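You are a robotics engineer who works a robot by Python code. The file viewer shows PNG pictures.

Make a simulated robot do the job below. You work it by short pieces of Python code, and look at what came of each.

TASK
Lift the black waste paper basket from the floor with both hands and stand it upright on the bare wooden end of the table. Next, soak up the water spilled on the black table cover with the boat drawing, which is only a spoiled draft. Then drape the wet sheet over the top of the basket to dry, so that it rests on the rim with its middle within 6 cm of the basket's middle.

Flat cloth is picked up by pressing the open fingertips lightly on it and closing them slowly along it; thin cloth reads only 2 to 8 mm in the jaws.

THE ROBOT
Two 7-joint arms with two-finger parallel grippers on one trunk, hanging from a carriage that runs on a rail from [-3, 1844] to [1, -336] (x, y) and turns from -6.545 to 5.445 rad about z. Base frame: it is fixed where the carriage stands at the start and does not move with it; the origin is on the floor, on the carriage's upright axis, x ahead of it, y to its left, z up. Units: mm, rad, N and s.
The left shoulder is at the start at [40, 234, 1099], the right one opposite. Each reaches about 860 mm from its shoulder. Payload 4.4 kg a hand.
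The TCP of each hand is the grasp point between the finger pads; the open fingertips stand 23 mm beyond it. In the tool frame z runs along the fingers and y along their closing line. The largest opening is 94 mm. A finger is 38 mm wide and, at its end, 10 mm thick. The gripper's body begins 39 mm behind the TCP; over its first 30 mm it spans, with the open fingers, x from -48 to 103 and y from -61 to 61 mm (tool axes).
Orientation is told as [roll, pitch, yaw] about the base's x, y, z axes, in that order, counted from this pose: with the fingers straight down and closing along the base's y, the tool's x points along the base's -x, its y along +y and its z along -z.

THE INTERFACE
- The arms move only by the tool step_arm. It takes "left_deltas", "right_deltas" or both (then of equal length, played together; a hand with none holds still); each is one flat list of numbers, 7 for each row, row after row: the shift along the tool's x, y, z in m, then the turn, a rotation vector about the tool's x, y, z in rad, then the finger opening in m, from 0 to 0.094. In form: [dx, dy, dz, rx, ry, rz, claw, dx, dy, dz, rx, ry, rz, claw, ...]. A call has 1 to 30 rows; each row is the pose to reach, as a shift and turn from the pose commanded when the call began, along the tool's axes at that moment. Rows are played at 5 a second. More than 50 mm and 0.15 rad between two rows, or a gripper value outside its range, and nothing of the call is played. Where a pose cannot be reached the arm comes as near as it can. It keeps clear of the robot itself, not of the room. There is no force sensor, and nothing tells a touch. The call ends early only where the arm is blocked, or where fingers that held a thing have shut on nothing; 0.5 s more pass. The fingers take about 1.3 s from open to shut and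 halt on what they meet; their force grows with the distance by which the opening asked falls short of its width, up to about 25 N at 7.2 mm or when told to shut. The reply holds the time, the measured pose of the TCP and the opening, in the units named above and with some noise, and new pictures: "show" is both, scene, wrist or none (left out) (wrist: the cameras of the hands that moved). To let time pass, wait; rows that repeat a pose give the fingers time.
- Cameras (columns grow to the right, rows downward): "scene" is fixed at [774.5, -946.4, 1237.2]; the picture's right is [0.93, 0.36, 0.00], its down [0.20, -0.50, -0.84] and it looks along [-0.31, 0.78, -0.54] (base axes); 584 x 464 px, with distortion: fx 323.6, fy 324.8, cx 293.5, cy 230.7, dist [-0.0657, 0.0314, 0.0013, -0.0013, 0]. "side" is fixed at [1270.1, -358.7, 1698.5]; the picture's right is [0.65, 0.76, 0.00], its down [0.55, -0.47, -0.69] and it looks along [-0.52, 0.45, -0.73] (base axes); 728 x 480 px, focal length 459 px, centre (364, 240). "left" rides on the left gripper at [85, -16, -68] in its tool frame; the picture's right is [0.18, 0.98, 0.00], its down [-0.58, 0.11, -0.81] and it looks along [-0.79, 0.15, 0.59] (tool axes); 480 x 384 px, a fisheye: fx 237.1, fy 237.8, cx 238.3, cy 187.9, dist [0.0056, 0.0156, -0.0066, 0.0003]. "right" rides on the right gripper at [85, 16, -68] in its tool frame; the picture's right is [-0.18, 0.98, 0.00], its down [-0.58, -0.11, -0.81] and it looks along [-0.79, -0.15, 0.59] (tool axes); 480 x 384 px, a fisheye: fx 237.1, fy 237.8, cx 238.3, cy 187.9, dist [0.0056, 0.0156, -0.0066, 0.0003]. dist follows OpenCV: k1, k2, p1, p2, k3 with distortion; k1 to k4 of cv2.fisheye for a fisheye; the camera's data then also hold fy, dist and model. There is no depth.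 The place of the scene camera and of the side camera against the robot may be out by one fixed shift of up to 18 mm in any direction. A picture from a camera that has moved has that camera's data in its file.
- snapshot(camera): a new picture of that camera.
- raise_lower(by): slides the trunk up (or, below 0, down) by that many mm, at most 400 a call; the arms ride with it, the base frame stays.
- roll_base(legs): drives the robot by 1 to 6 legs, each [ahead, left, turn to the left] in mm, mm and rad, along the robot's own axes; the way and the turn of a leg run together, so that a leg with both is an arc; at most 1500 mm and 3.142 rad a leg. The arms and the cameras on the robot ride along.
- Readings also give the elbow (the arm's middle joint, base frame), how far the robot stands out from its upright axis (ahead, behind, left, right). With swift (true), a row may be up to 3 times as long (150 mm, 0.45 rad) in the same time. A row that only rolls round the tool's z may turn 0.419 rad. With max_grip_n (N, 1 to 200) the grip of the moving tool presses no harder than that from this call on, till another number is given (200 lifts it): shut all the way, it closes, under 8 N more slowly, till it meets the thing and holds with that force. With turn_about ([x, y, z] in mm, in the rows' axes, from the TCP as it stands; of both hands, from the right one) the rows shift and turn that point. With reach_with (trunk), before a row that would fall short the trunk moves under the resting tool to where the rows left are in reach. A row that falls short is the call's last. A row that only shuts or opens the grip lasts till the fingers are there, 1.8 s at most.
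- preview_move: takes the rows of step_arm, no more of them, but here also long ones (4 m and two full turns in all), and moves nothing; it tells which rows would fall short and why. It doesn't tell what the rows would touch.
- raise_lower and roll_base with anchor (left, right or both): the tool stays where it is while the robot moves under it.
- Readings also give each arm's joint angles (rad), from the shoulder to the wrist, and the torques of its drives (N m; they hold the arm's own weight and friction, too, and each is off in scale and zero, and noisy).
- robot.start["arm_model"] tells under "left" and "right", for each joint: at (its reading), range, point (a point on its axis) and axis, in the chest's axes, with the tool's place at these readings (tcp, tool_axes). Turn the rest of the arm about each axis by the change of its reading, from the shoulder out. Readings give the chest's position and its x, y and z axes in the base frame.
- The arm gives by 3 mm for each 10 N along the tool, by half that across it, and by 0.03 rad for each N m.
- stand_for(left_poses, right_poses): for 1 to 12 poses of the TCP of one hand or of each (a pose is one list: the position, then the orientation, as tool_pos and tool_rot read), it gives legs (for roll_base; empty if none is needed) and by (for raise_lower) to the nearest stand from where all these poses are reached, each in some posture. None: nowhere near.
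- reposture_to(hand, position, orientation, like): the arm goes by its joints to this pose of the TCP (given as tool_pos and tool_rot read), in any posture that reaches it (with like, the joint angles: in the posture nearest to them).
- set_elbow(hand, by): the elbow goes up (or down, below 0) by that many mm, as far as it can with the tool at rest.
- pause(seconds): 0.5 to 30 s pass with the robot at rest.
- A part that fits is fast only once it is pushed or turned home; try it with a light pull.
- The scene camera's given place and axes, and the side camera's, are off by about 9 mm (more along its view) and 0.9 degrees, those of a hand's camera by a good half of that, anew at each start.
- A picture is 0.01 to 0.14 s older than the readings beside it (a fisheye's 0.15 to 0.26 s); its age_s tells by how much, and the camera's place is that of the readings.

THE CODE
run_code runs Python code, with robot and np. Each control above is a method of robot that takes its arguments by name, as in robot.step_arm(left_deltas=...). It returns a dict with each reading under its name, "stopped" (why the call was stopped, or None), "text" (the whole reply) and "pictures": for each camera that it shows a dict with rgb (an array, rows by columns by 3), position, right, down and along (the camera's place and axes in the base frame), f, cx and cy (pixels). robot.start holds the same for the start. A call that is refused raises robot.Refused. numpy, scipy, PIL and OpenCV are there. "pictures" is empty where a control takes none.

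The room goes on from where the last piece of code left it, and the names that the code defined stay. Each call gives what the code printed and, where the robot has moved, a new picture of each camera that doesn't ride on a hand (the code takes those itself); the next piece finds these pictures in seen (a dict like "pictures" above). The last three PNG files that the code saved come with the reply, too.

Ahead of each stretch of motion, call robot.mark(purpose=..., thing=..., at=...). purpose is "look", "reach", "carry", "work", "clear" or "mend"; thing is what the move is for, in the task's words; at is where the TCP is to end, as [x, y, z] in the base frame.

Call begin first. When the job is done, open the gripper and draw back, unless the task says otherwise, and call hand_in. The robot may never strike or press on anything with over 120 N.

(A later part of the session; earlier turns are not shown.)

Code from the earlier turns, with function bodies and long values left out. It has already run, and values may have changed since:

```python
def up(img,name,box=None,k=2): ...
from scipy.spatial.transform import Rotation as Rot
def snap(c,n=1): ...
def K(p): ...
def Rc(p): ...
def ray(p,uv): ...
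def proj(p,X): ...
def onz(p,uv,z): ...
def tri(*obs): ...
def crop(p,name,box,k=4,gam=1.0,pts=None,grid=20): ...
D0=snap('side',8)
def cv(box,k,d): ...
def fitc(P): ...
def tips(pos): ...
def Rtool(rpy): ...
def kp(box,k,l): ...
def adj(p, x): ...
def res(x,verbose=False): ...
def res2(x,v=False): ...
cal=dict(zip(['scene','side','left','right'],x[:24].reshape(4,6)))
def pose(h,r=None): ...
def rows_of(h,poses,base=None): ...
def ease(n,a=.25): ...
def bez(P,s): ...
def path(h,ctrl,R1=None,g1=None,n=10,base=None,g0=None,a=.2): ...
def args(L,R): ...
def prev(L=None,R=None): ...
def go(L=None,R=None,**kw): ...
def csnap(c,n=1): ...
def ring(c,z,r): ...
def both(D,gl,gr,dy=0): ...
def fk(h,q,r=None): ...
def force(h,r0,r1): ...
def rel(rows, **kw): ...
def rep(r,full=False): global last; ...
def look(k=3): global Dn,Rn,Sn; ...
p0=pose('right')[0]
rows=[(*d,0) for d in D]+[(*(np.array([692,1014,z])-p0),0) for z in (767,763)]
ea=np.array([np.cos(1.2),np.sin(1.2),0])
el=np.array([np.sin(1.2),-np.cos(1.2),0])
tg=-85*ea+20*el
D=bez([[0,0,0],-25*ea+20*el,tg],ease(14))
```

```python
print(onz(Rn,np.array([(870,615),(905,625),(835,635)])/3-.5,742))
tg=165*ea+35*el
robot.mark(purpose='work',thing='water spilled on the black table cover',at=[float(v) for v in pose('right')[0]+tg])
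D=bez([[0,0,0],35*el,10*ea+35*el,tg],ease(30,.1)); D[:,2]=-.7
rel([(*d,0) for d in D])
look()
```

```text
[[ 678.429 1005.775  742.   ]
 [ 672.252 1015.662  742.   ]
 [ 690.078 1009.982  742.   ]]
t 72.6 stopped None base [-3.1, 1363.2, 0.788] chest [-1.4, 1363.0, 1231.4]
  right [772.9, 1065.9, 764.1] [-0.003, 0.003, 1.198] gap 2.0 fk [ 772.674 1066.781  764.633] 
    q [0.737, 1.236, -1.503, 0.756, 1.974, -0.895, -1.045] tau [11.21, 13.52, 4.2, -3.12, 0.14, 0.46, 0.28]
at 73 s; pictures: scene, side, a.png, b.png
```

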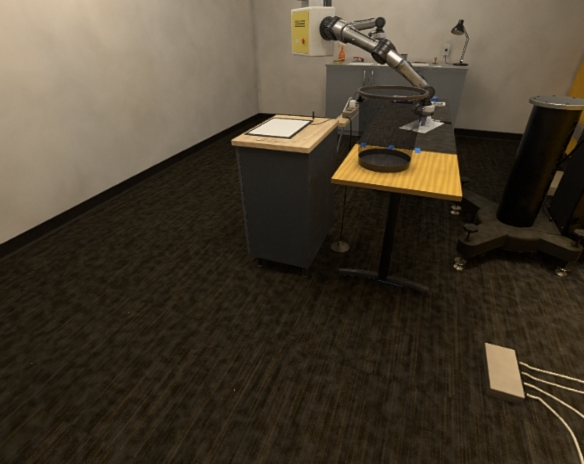

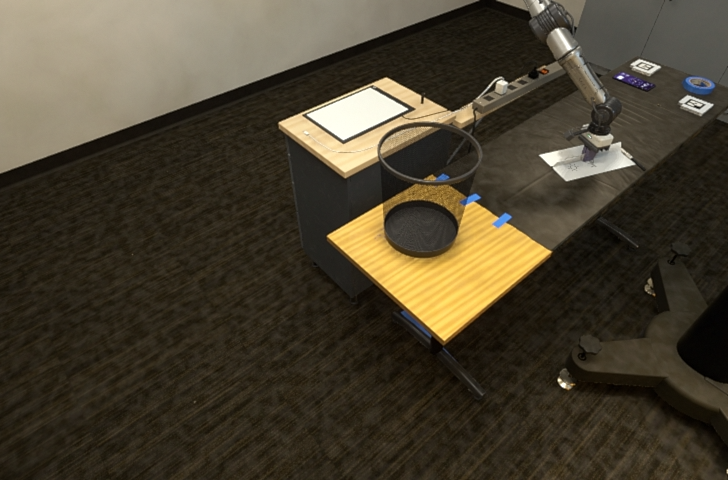

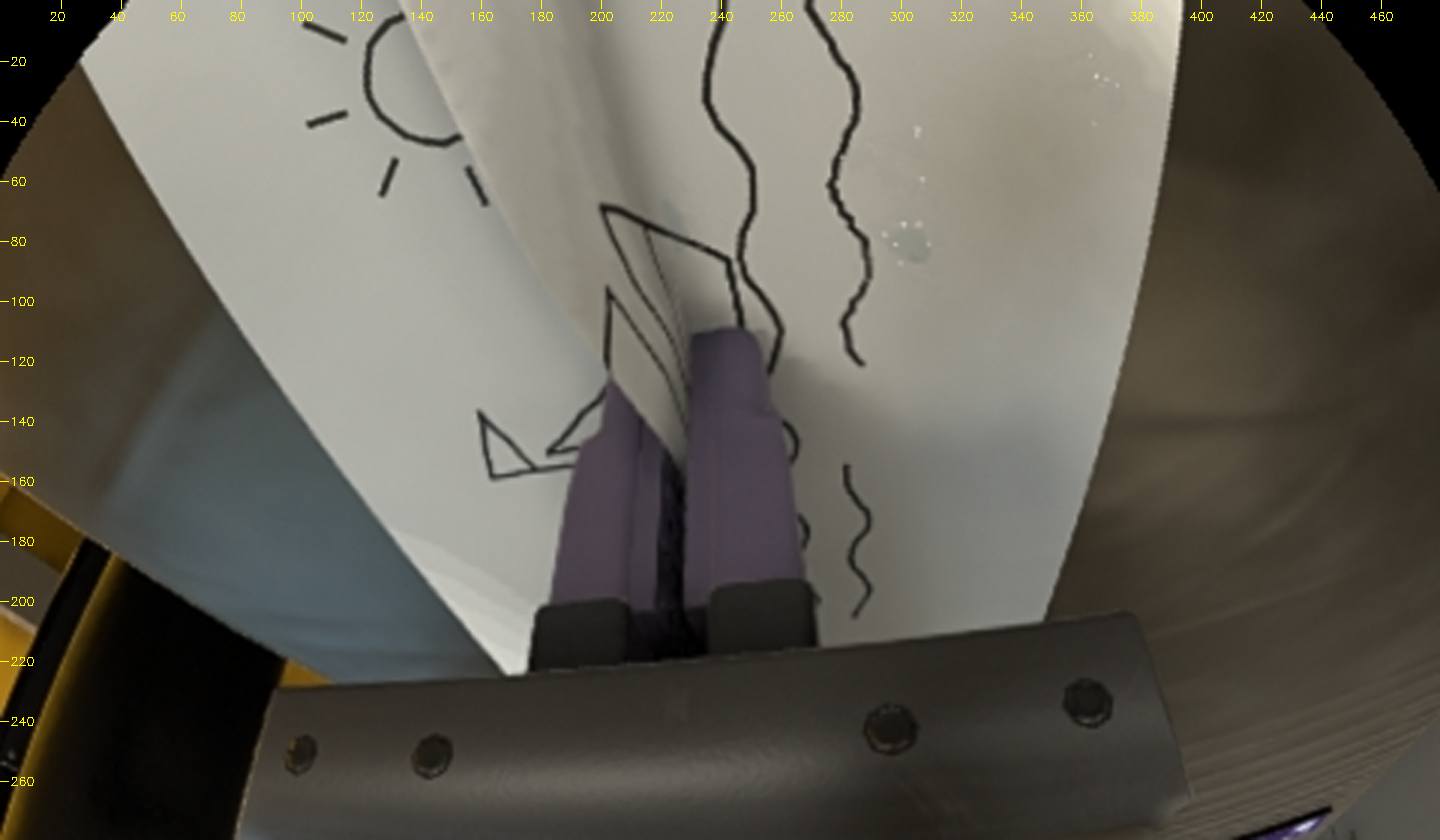

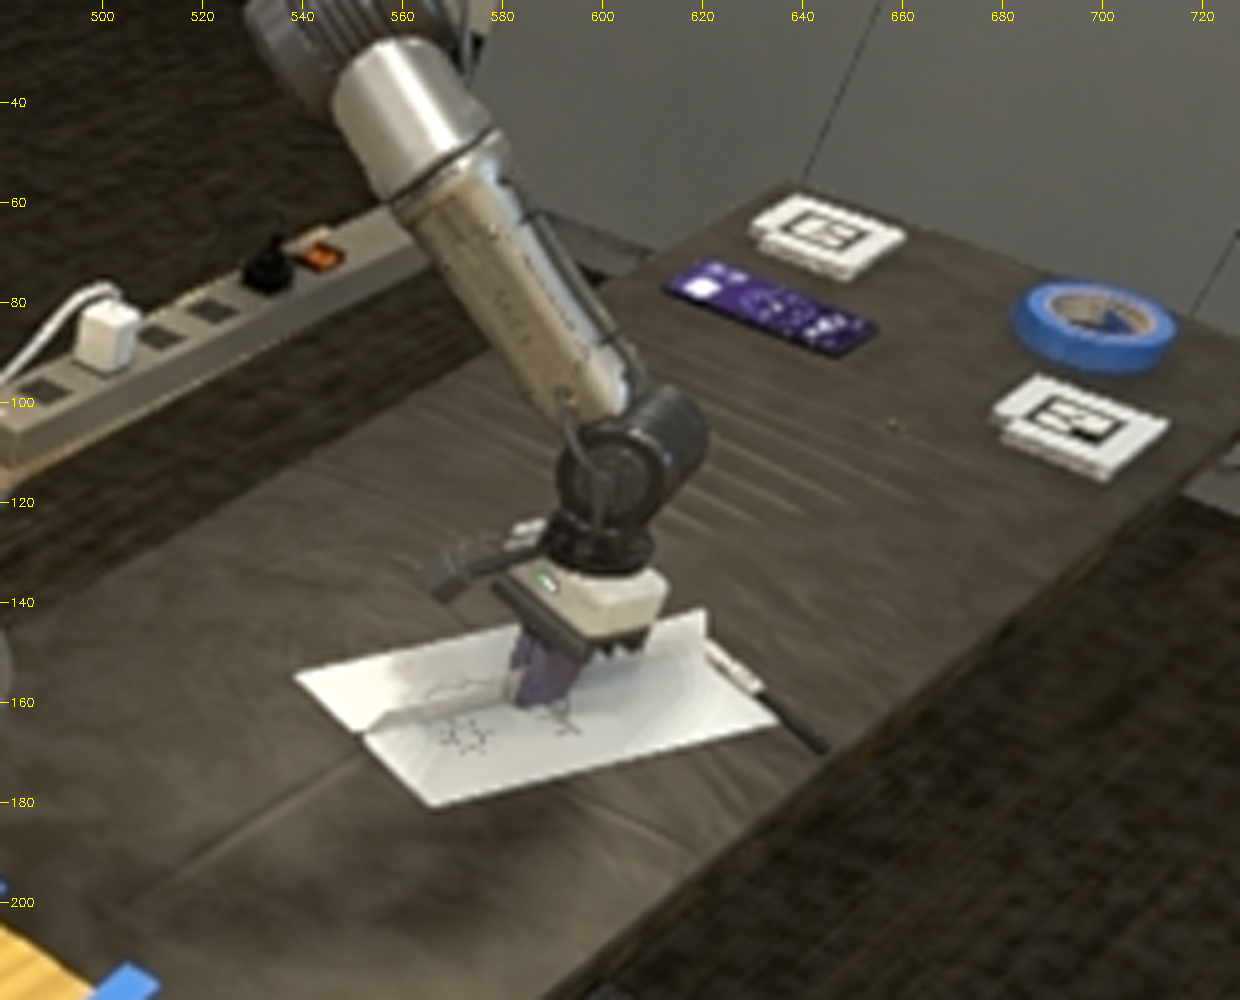

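```python
Dn=csnap('side',10)
crop(Dn,'b.png',(600,130,670,190),14,.8,grid=10); crop(adj(D0,cal['side']),'a.png',(600,130,670,190),14,.8,grid=10)
old=onz(Dn,list(cv((480,20),5,{0:(712,637),1:(749,759)}).values()),745); new=onz(Dn,list(cv((480,20),5,{0:(707,641),1:(828,752)}).values()),745)
for m in(old,new): d=m[1]-m[0]; print(m,m.mean(0),np.degrees(np.arctan2(d[1],d[0])),np.linalg.norm(d))
print(onz(Rn,np.array([(908,245),(917,130),(1100,80),(670,215),(900,180)])/3-.5,742))
Ln=csnap('left',2);crop(Ln,'c.png',(0,0,480,280),2,.8)
```

```text
[[ 817.209 1219.476  745.   ]
 [ 905.027 1106.547  745.   ]] [ 861.118 1163.011  745.   ] -52.129905988879266 143.05579073561196
[[ 817.41  1212.213  745.   ]
 [ 935.48  1153.867  745.   ]] [ 876.445 1183.04   745.   ] -26.296857303970356 131.69962041037337
[[ 727.675 1051.582  742.   ]
 [ 719.37  1035.368  742.   ]
 [ 692.422 1038.4    742.   ]
 [ 755.117 1030.132  742.   ]
 [ 724.552 1041.281  742.   ]]
at 73 s; pictures: b.png, a.png, c.png
```

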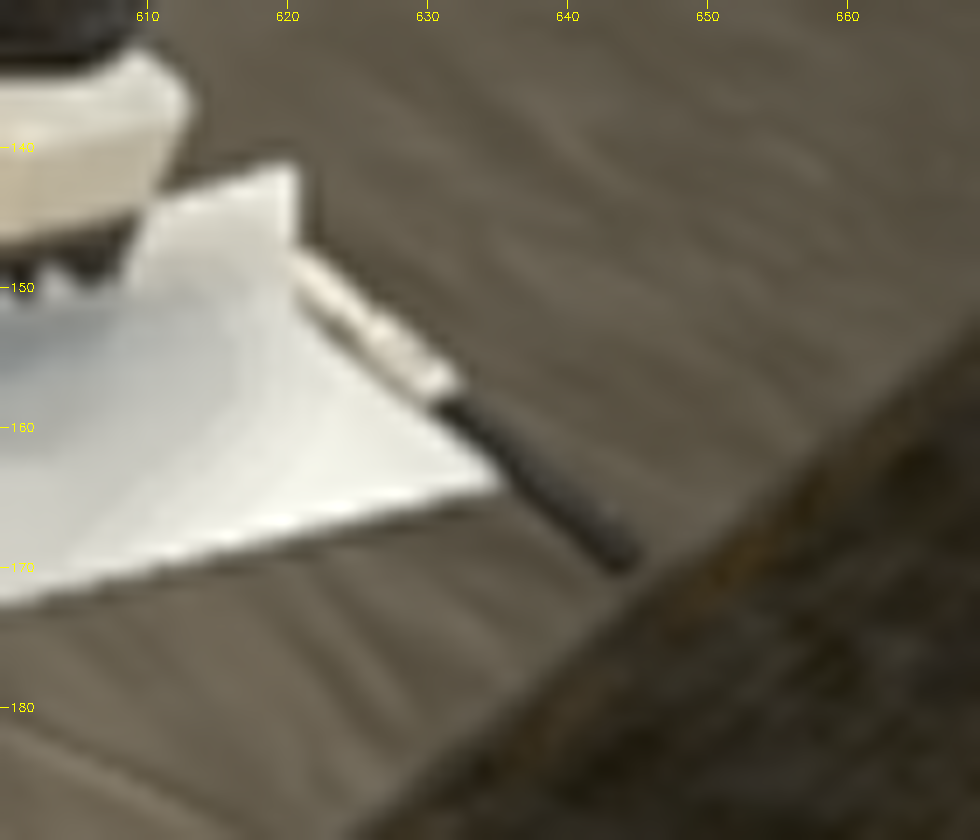

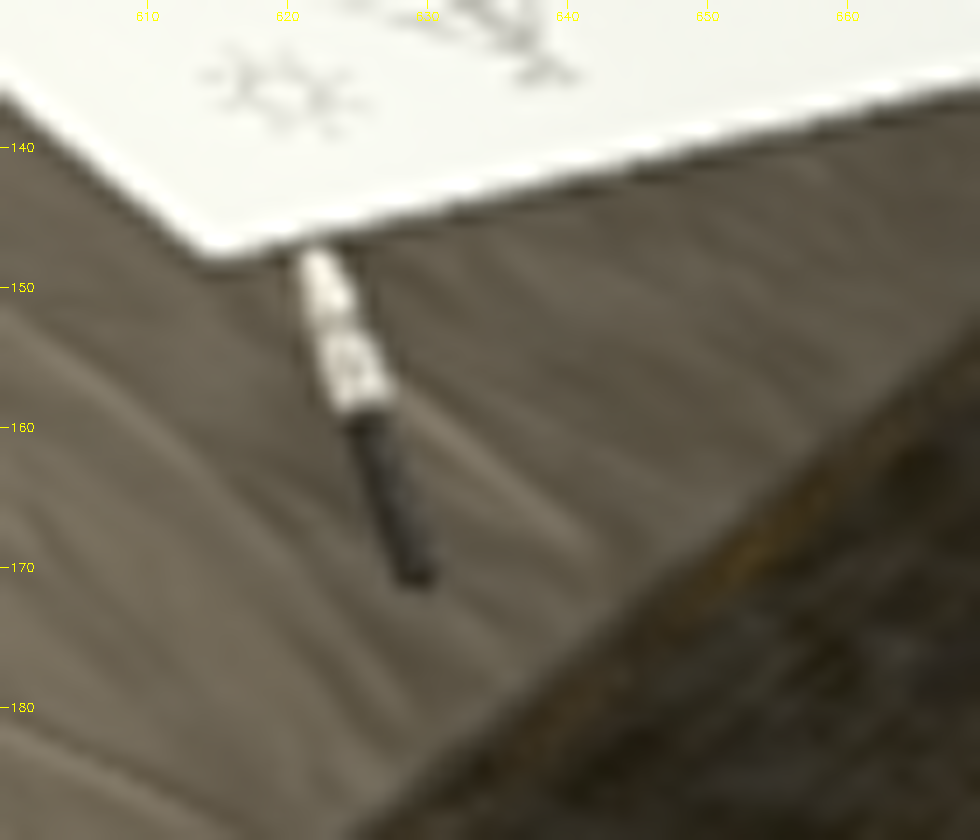

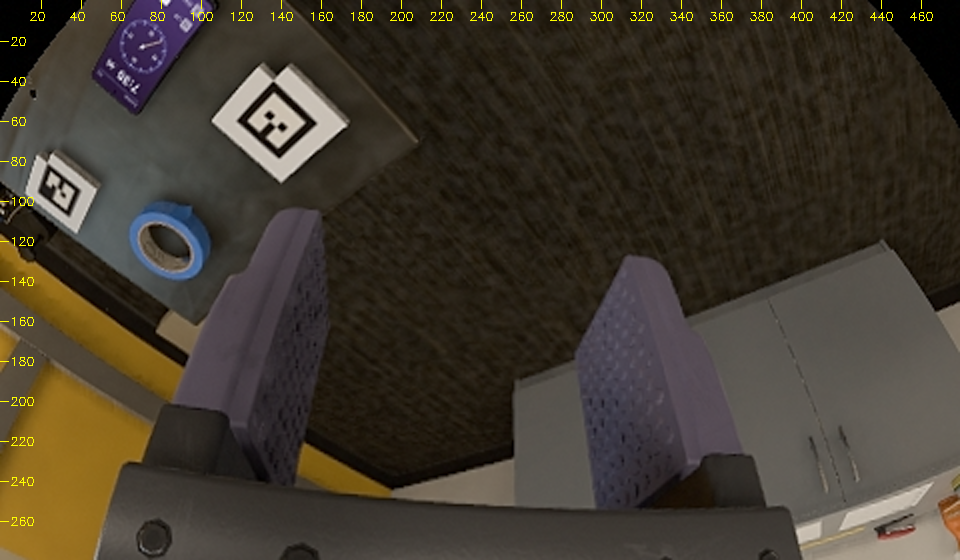

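```python
M_old=old.copy()
rep(robot.pause(seconds=6))
look()
```

```text
t 78.6 stopped None base [-3.1, 1363.2, 0.788] chest [-1.5, 1363.0, 1231.4]
  right [772.9, 1066.0, 764.1] [-0.003, 0.003, 1.198] gap 2.0 fk [ 772.54  1066.856  764.709] 
    q [0.737, 1.236, -1.503, 0.756, 1.974, -0.895, -1.045] tau [10.77, 13.8, 4.16, -3.31, 0.16, 0.47, 0.26]
at 79 s; pictures: scene, side, a.png, b.png
```

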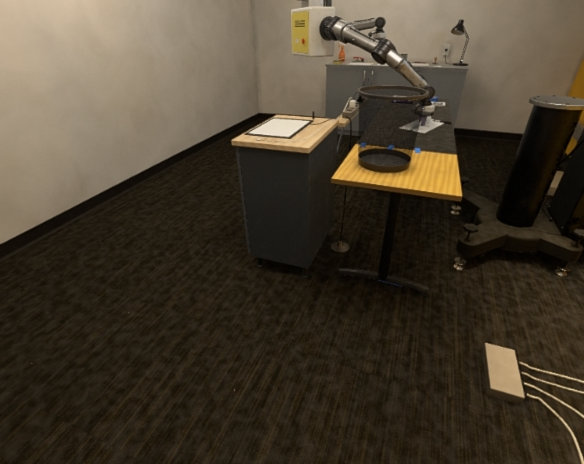

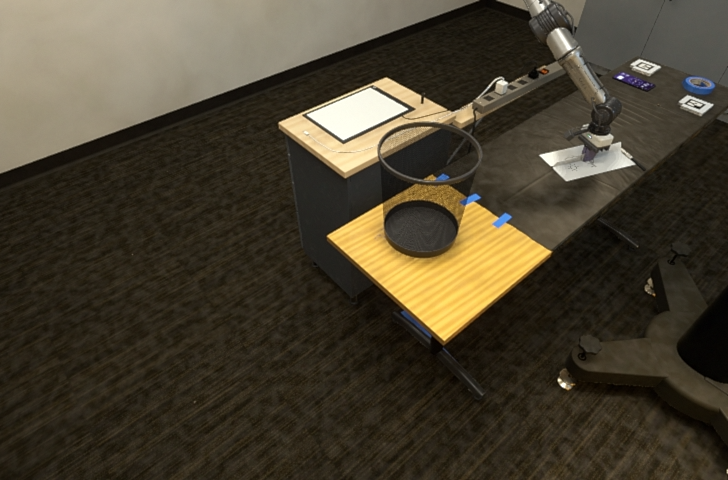

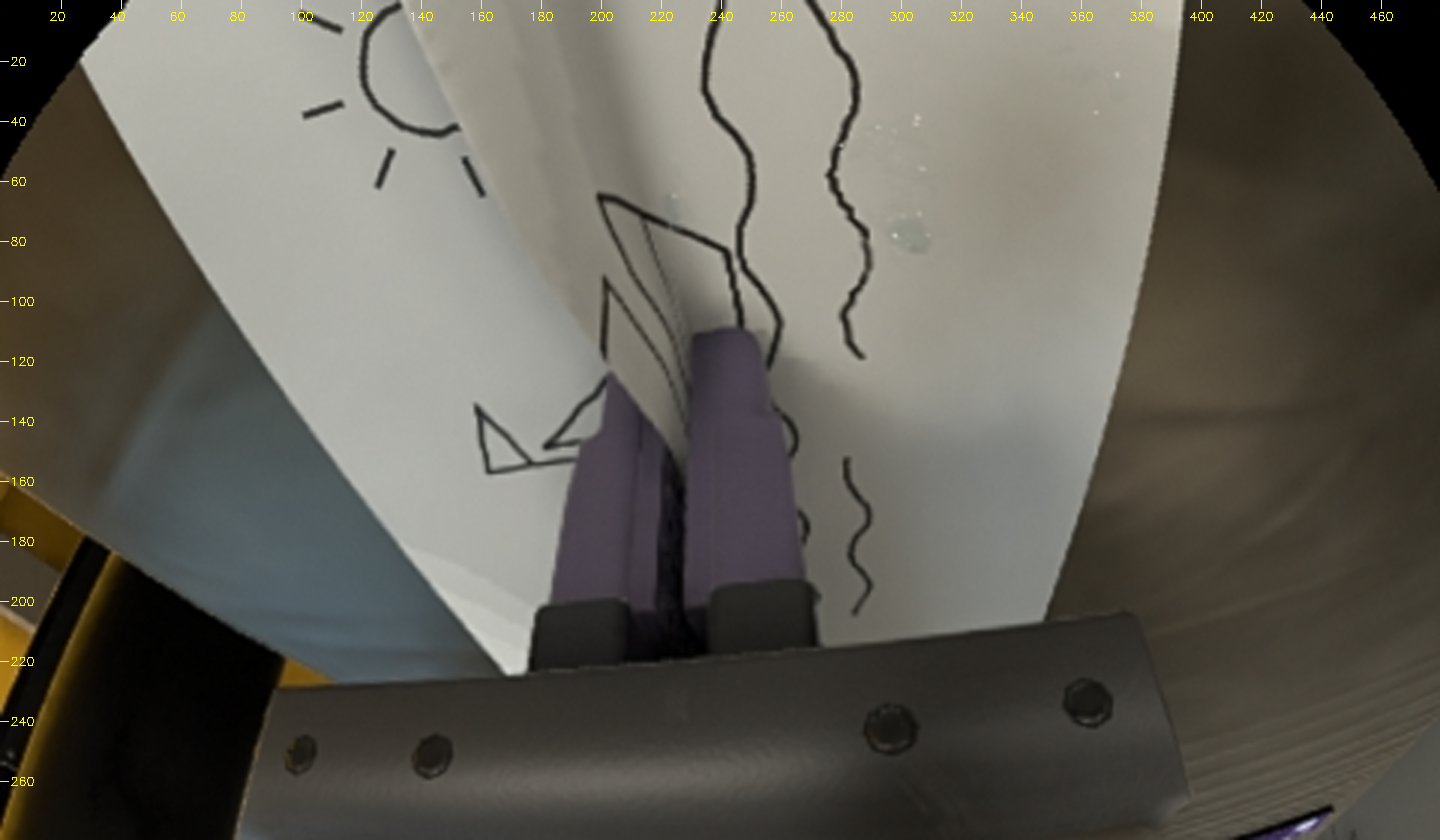

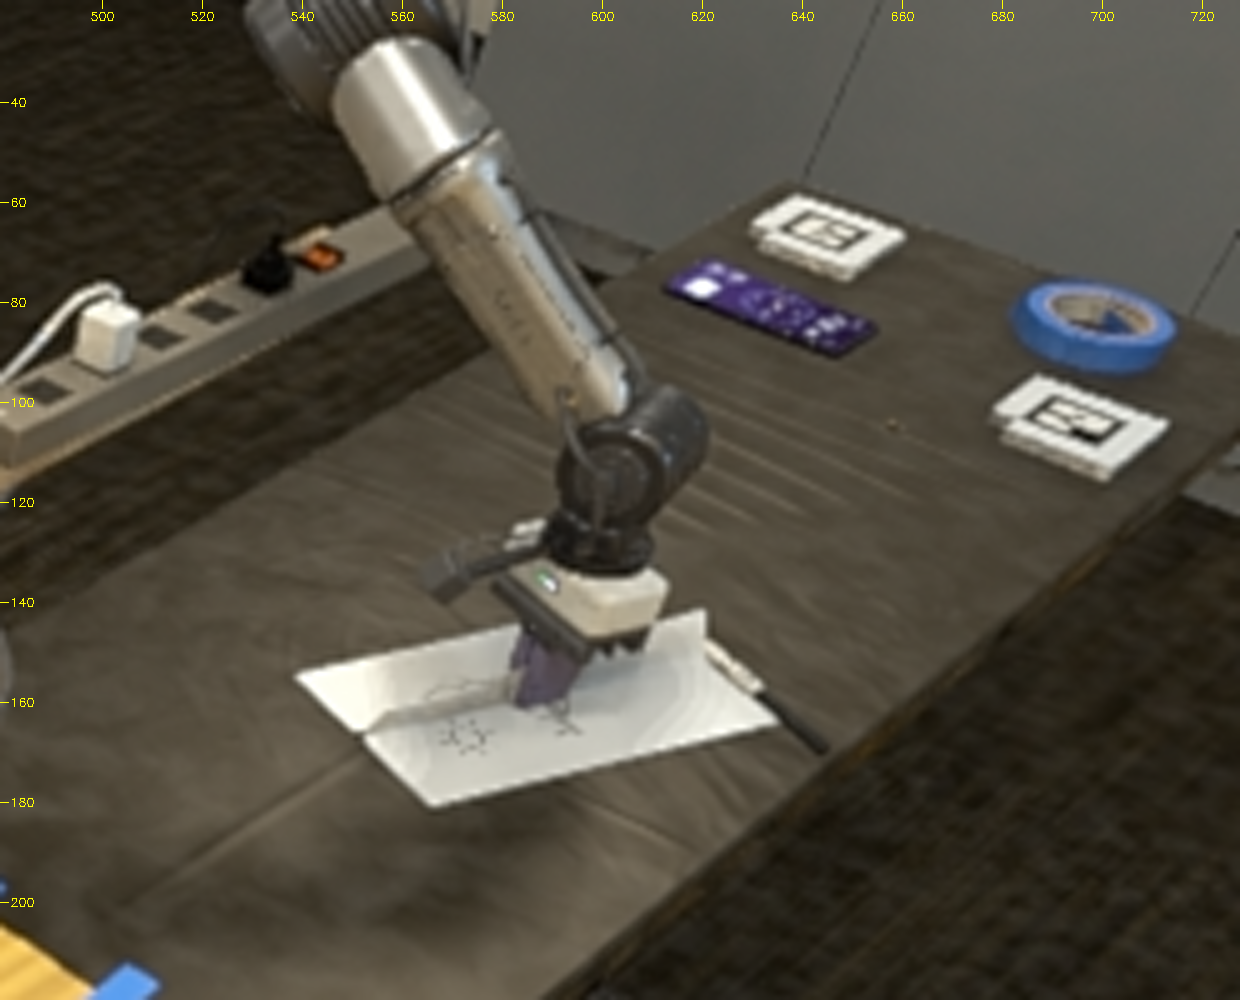

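```python
robot.mark(purpose='carry',thing='wet sheet',at=[640,835,900])
p0,Ra=pose('right')
pre=[(p0-6*ea+[0,0,1],Ra,0),(p0-18*ea+[0,0,3],Ra,0),(p0-33*ea+[0,0,9],Ra,0)]
s_=ease(11,.15); Pp=bez([pre[-1][0],p0-70*ea+[0,0,70],[640,835,900]],s_)
Rp=pre+[(Pp[i],Rot.from_rotvec([0,0,-.65*np.clip((s_[i]-.15)/.85,0,1)]).as_matrix()@Ra,0) for i in range(11)]
if 'every' in prev(None,Rp)['text']: go(None,Rp)
look(); crop(Sn,'c.png',(360,60,470,150),10,.7)
```

```text
every row is in reach
t 81.8 stopped None base [-3.1, 1363.2, 0.788] chest [-1.7, 1363.5, 1231.9]
  right [639.6, 835.7, 898.1] [0.001, 0.001, 0.543] gap 2.0 fk [639.474 836.557 899.384] 
    q [0.642, 1.84, -1.789, 1.18, 2.478, -0.744, -0.873] tau [1.42, 20.04, 2.92, -6.19, -0.09, 0.19, 0.25]
at 82 s; pictures: scene, side, a.png, b.png, c.png
```

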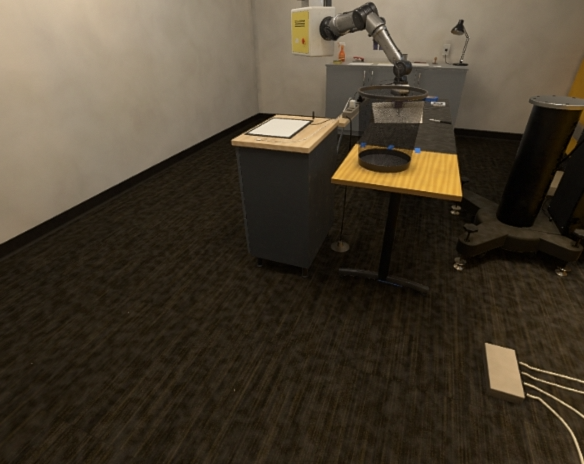

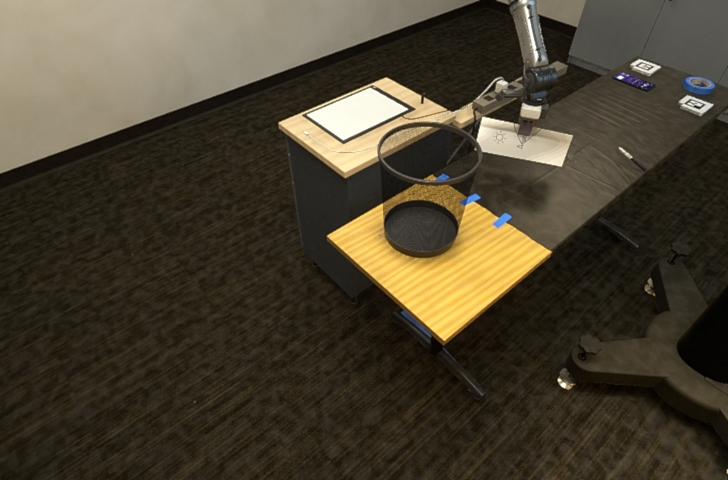

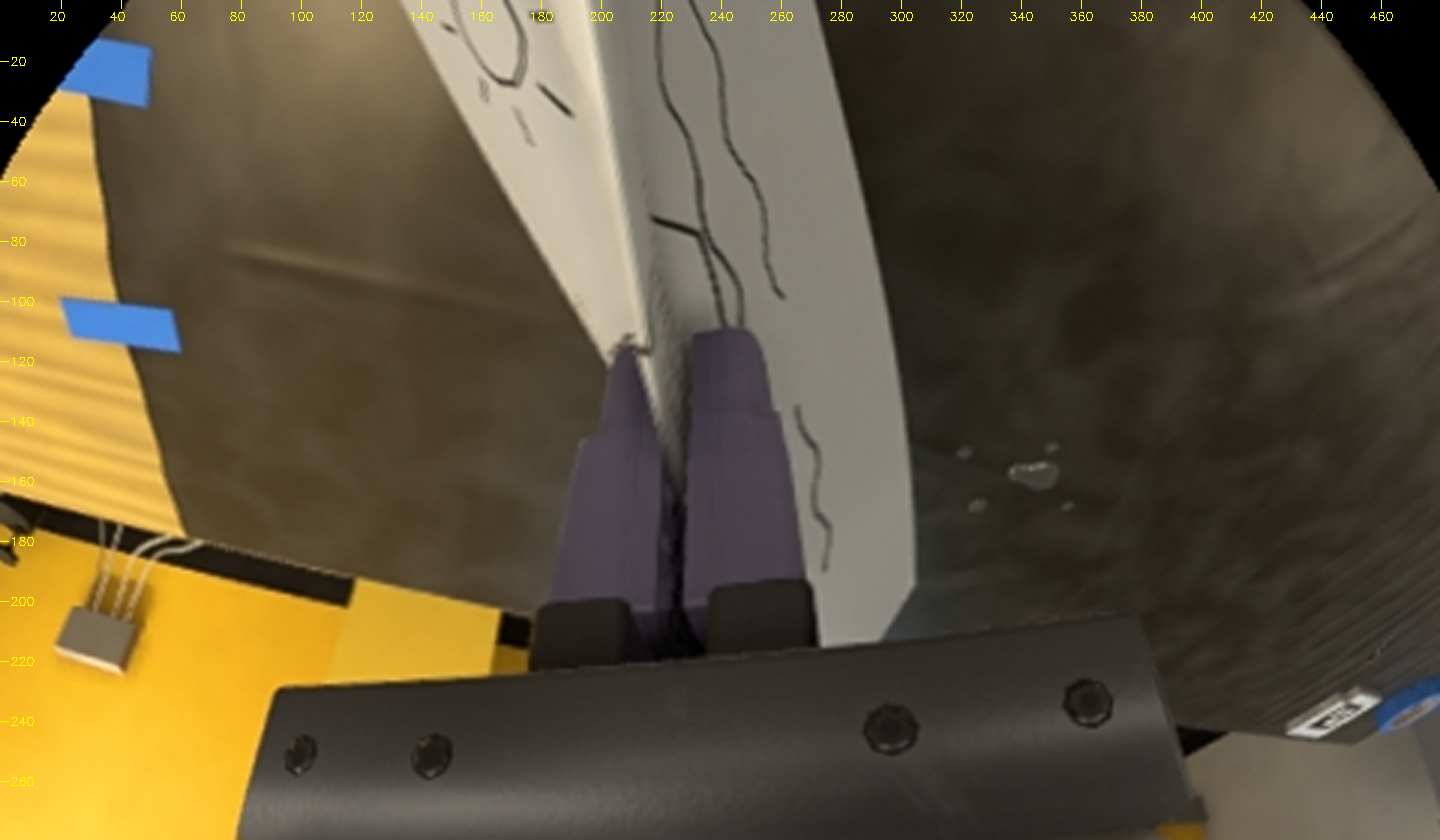

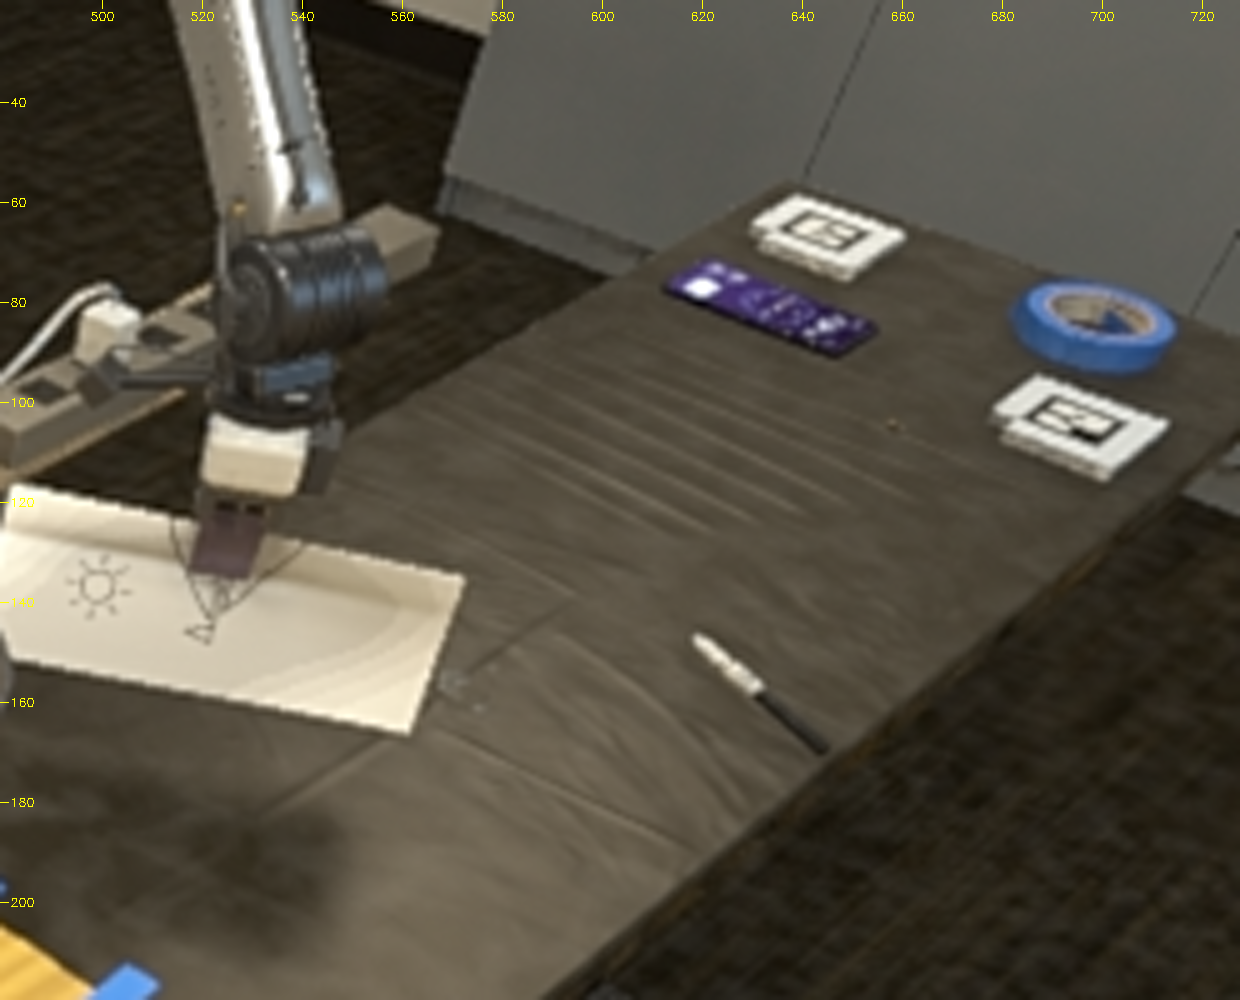

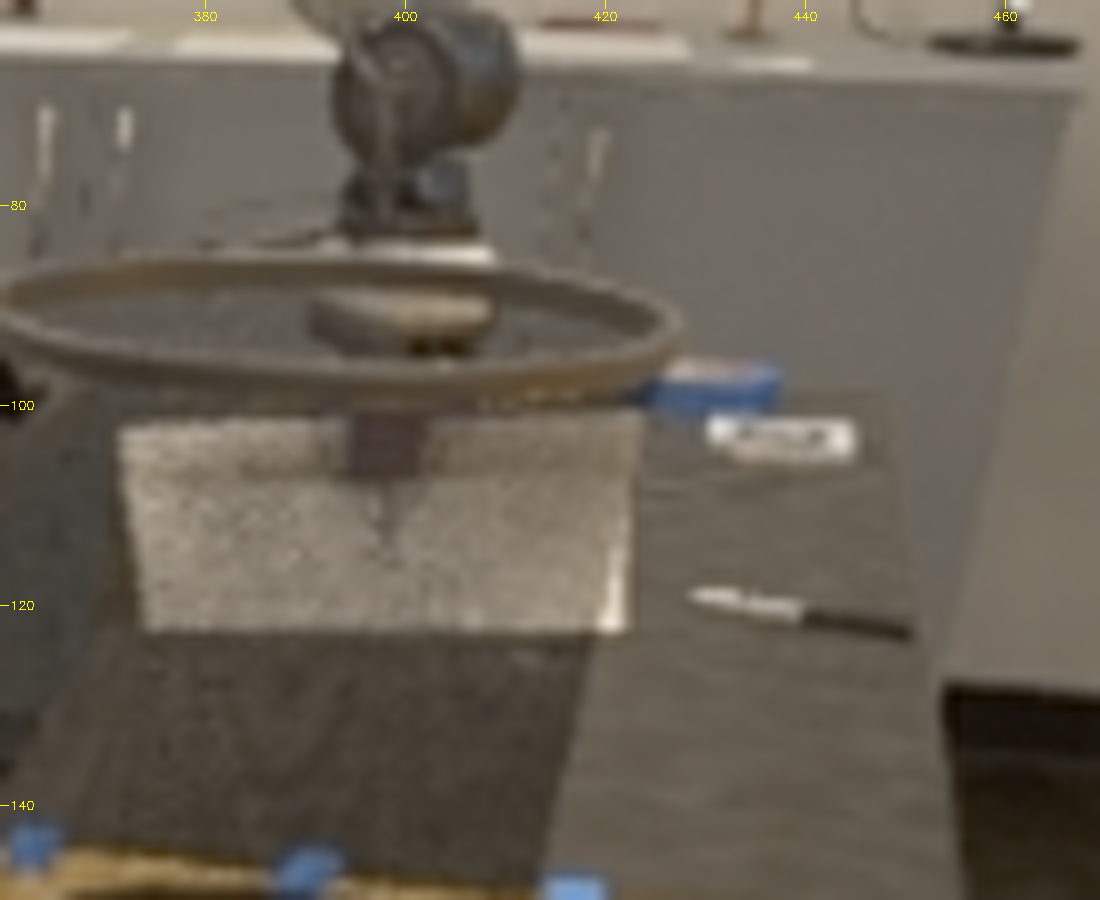

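```python
Rn=csnap('right',10); Dn=csnap('side',8)
crop(Rn,'a.png',(280,100,420,215),8,.55)
drops=onz(Rn,np.array([(1033,474),(1008,470),(1060,472),(1040,490),(1030,460),(964,452),(1052,447),(977,506),(1067,506)])/3-.5,741); print(drops)
p0,Ra=pose('right')
cS=cv((360,60),10,dict(tn=(118,428),tf=(645,412),bn=(147,630),bf=(628,632)))
cD=cv((480,20),5,dict(tn=(12,484),tf=(467,577),bf=(411,735))); cD['bn']=np.array([476.5,151])
for n in cS:
    X,e=tri((Sn,cS[n]),(Dn,cD[n])); print(n,X,e,'tool',Ra.T@(X-p0))
for uv in [(400,0),(610,360),(812,0),(895,330),(916,585)]:
    print(uv,[ (Ra.T@(onz(Rn,np.array(uv)/3-.5,z)[0]-p0)).round(0) for z in (800,810)])
crop(Dn,'b.png',(460,100,660,190),6,1.3)
```

```text
[[ 725.683 1038.558  741.   ]
 [ 728.813 1024.079  741.   ]
 [ 718.45  1051.546  741.   ]
 [ 733.542 1050.352  741.   ]
 [ 718.451 1030.363  741.   ]
 [ 727.769  995.398  741.   ]
 [ 706.554 1035.23   741.   ]
 [ 757.188 1025.479  741.   ]
 [ 737.169 1074.179  741.   ]]
tn [511.9 778.  900.7] [array([-0.1, -0.1]), array([0.1, 0.2])] tool [139.148  16.585  -2.444]
tf [762.7 905.2 901.8] [array([-0., -0.]), array([0. , 0.1])] tool [-141.301   -4.099   -3.845]
bn [546.2 732.1 809.9] [array([0.5, 0.5]), array([-0.4, -1. ])] tool [133.408 -40.526  88.293]
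bf [772.8 887.6 795.1] [array([-0.2, -0.2]), array([0.1, 0.3])] tool [-140.961  -24.493  102.835]
(400, 0) [array([ 78., -56.,  98.]), array([ 78., -52.,  88.])]
(610, 360) [array([-38., -37.,  98.]), array([-31., -34.,  88.])]
(812, 0) [array([54., 33., 98.]), array([56., 32., 88.])]
(895, 330) [array([-42.,  47.,  98.]), array([-34.,  45.,  88.])]
(916, 585) [array([-176.,   58.,   98.]), array([-160.,   55.,   88.])]
at 82 s; pictures: a.png, b.png
```

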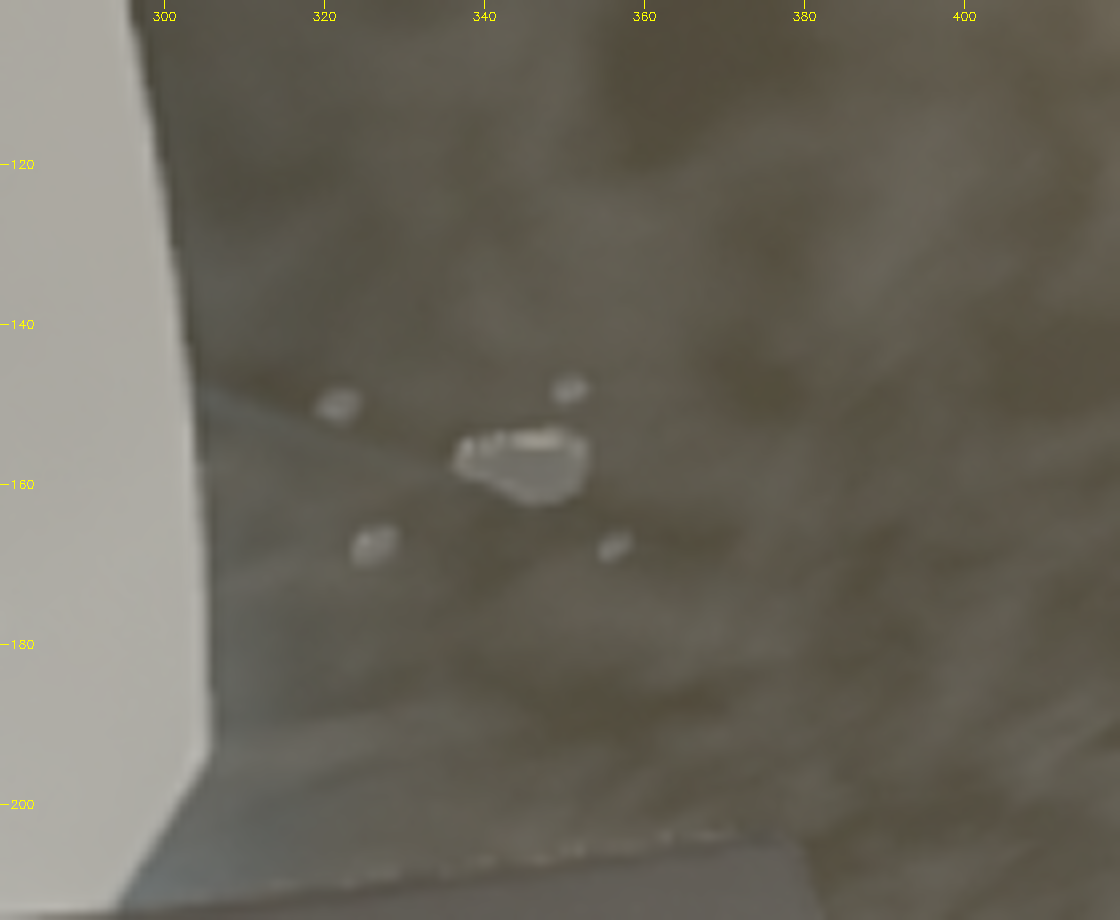

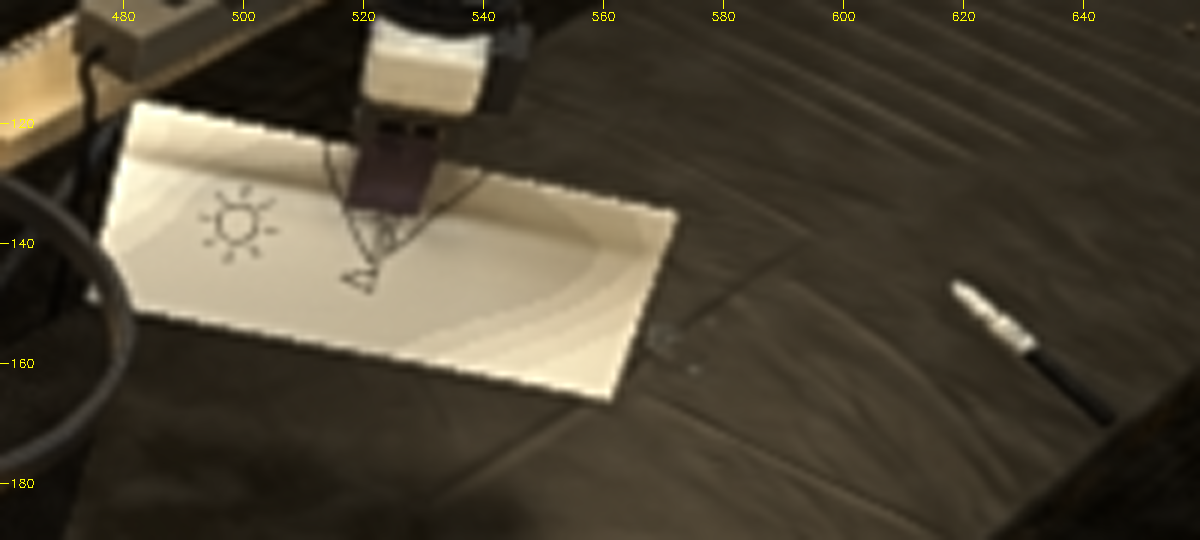

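```python
def axes(psi): return np.array([np.cos(psi),np.sin(psi),0]),np.array([np.sin(psi),-np.cos(psi),0])
ez=np.array([0,0,1.])
def Rtilt(psi,t):
    a,l=axes(psi); return Rot.from_rotvec(a*t).as_matrix()@Rtool([0,0,psi])   # t>0: fingers lean to -l
def tipP(F,R,g=0): return (np.array(F)-23*R[:,2],R,g)
ps=1.1; ea,el=axes(ps)
print(Rtilt(ps,.3)[:,2]@el)
C=np.array([726,1038,741.])-110*ea-42*el
robot.mark(purpose='work',thing='water spilled on the black table cover',at=[float(C[0]),float(C[1]),764])
R1=Rtilt(ps,.28)
st=tipP(C+62*el+92*ez,R1)
Rp=path('right',[st[0]+10*el+25*ez,st[0]],R1,0,n=7,a=.15)
for l_,z_,t_ in [(50,80,.28),(36,73,.28),(22,65,.28),(9,57,.26),(1,48,.22),(0,36,.15),(0,24,.08),(0,12,.02),(0,5,0),(0,1,0)]:
    Rp.append(tipP(C+l_*el+z_*ez,Rtilt(ps,t_)))
def clearance(Rp):
    m=np.linspace([806,1218],[936,1153],20); o=1e9
    for p,R,g in Rp:
        q=np.abs((np.c_[m,np.full(20,p[2])]-p)@R); o=min(o,np.hypot(np.maximum(q[:,0]-142,0),np.maximum(q[:,1]-80,0)).min())
    return o
print('marker clearance',clearance(Rp))
if 'every' in prev(None,Rp)['text'] and clearance(Rp)>40: go(None,Rp)
def look(k=3):
    global Rn,Dn,Sn
    Rn=csnap('right',3);Dn=csnap('side',6);Sn=csnap('scene',4)
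    crop(Rn,'a.png',(0,0,480,280),k,1.0);crop(Dn,'b.png',(460,90,660,220),6,1.2,proj(Dn,drops[[0,5,6,7,8]]))
look()
```

```text
-0.2955202066613396
marker clearance 164.70501452510445
every row is in reach
t 85.6 stopped None base [-3.1, 1363.3, 0.788] chest [-3.2, 1363.7, 1232.0]
  right [636.2, 959.8, 764.7] [-0.001, 0.002, 1.101] gap 2.0 fk [635.929 959.697 764.98 ] 
    q [0.555, 1.576, -1.733, 1.269, 2.201, -0.49, -1.009] tau [4.52, 18.21, 3.07, -4.79, -0.25, 0.37, 0.24]
at 86 s; pictures: scene, side, a.png, b.png
```

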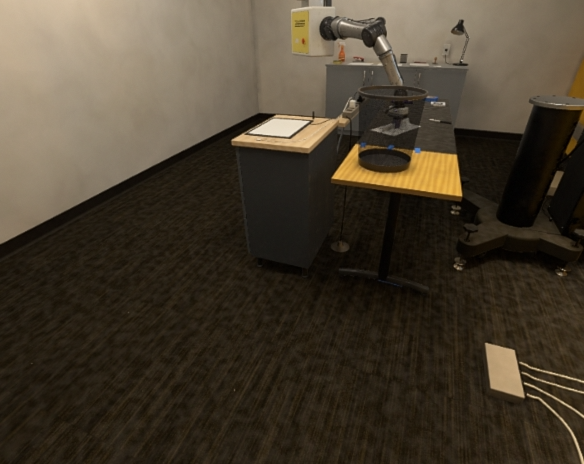

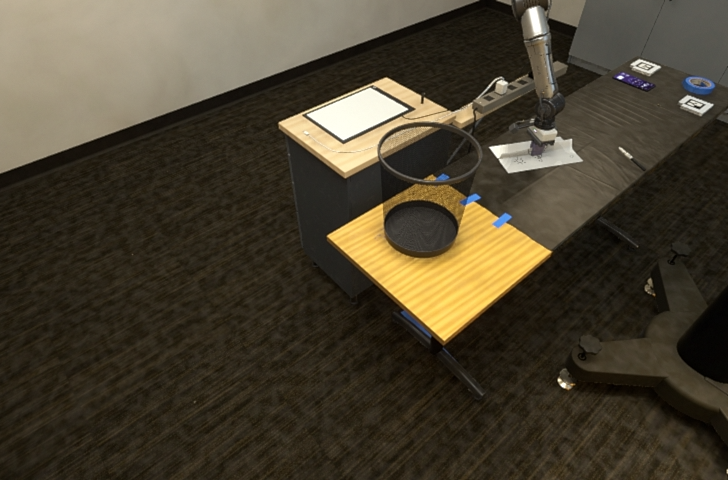

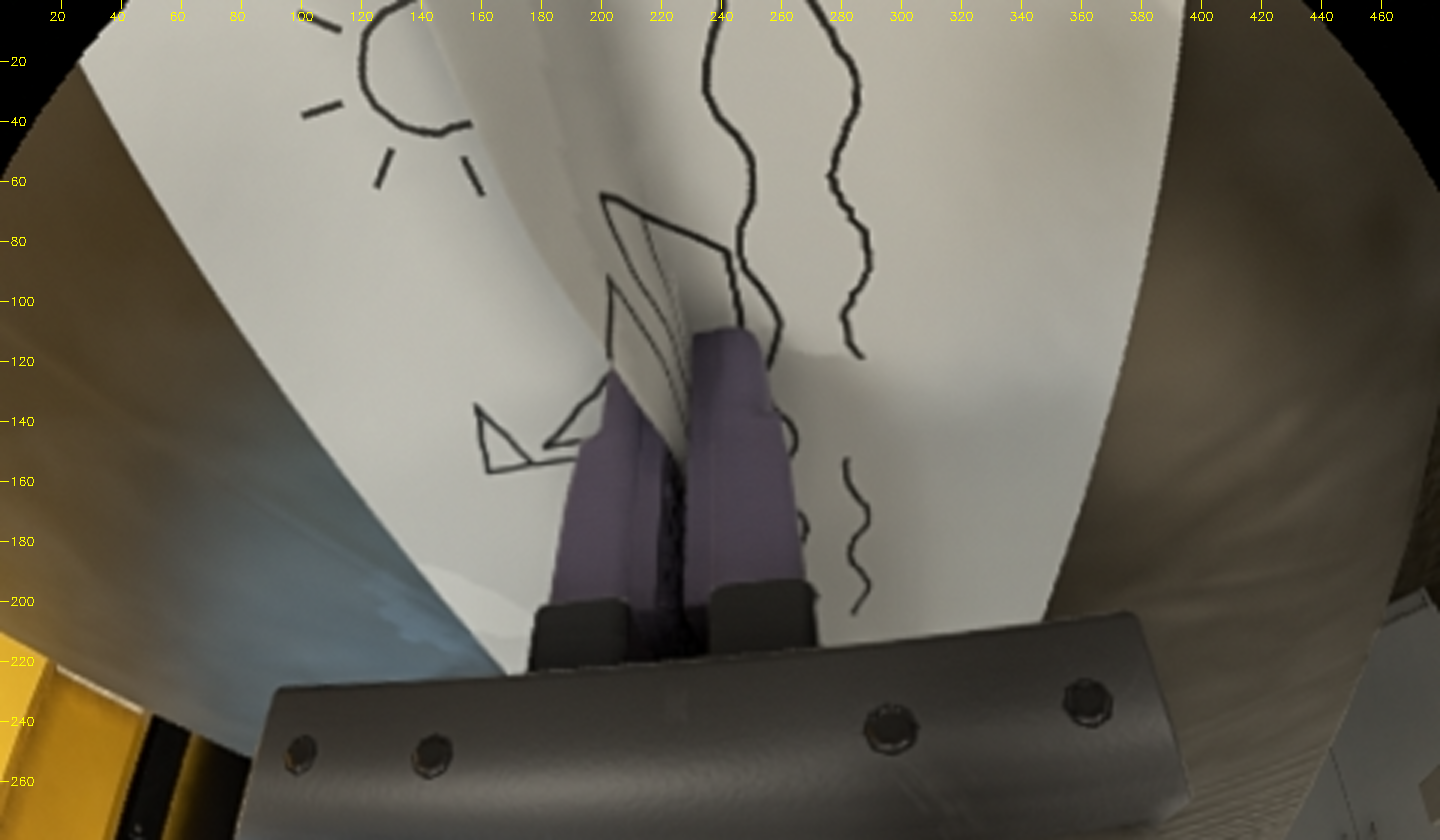

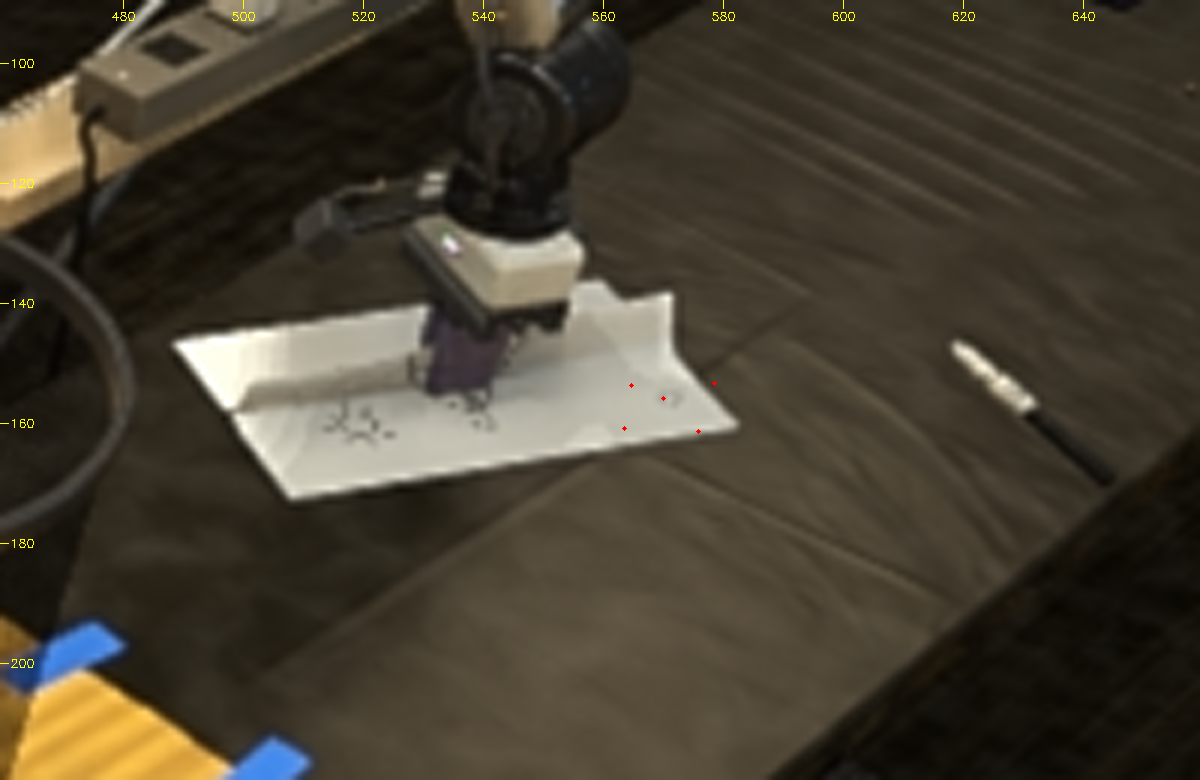

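```python
from scipy.interpolate import CubicSpline
k=np.array([[0,0],[20,6],[30,-12],[12,-24],[-14,-20],[-22,0],[-22,20]],float)
t=np.r_[0,np.cumsum(np.linalg.norm(np.diff(k,axis=0),axis=1))]
q=CubicSpline(t,k)(ease(26,.1)*t[-1]); D=q[:,:1]*ea+q[:,1:]*el
p0,Ra=pose('right'); c_=clearance([(p0+d,Ra,0) for d in D]); print(c_)
if c_>40: rel([(*d,0) for d in D])
look(); Dn=csnap('side',12); crop(Dn,'c.png',(475,120,605,190),10,1.5)
```

```text
134.96123621455257
t 91.0 stopped None base [-3.1, 1363.2, 0.788] chest [-3.4, 1363.7, 1231.9]
  right [644.5, 929.8, 764.2] [0.0, 0.001, 1.103] gap 2.0 fk [643.418 929.85  764.889] 
    q [0.532, 1.555, -1.758, 1.155, 2.393, -0.524, -1.208] tau [4.23, 20.27, 2.8, -5.49, -0.17, 0.42, 0.3]
at 91 s; pictures: scene, side, a.png, b.png, c.png
```

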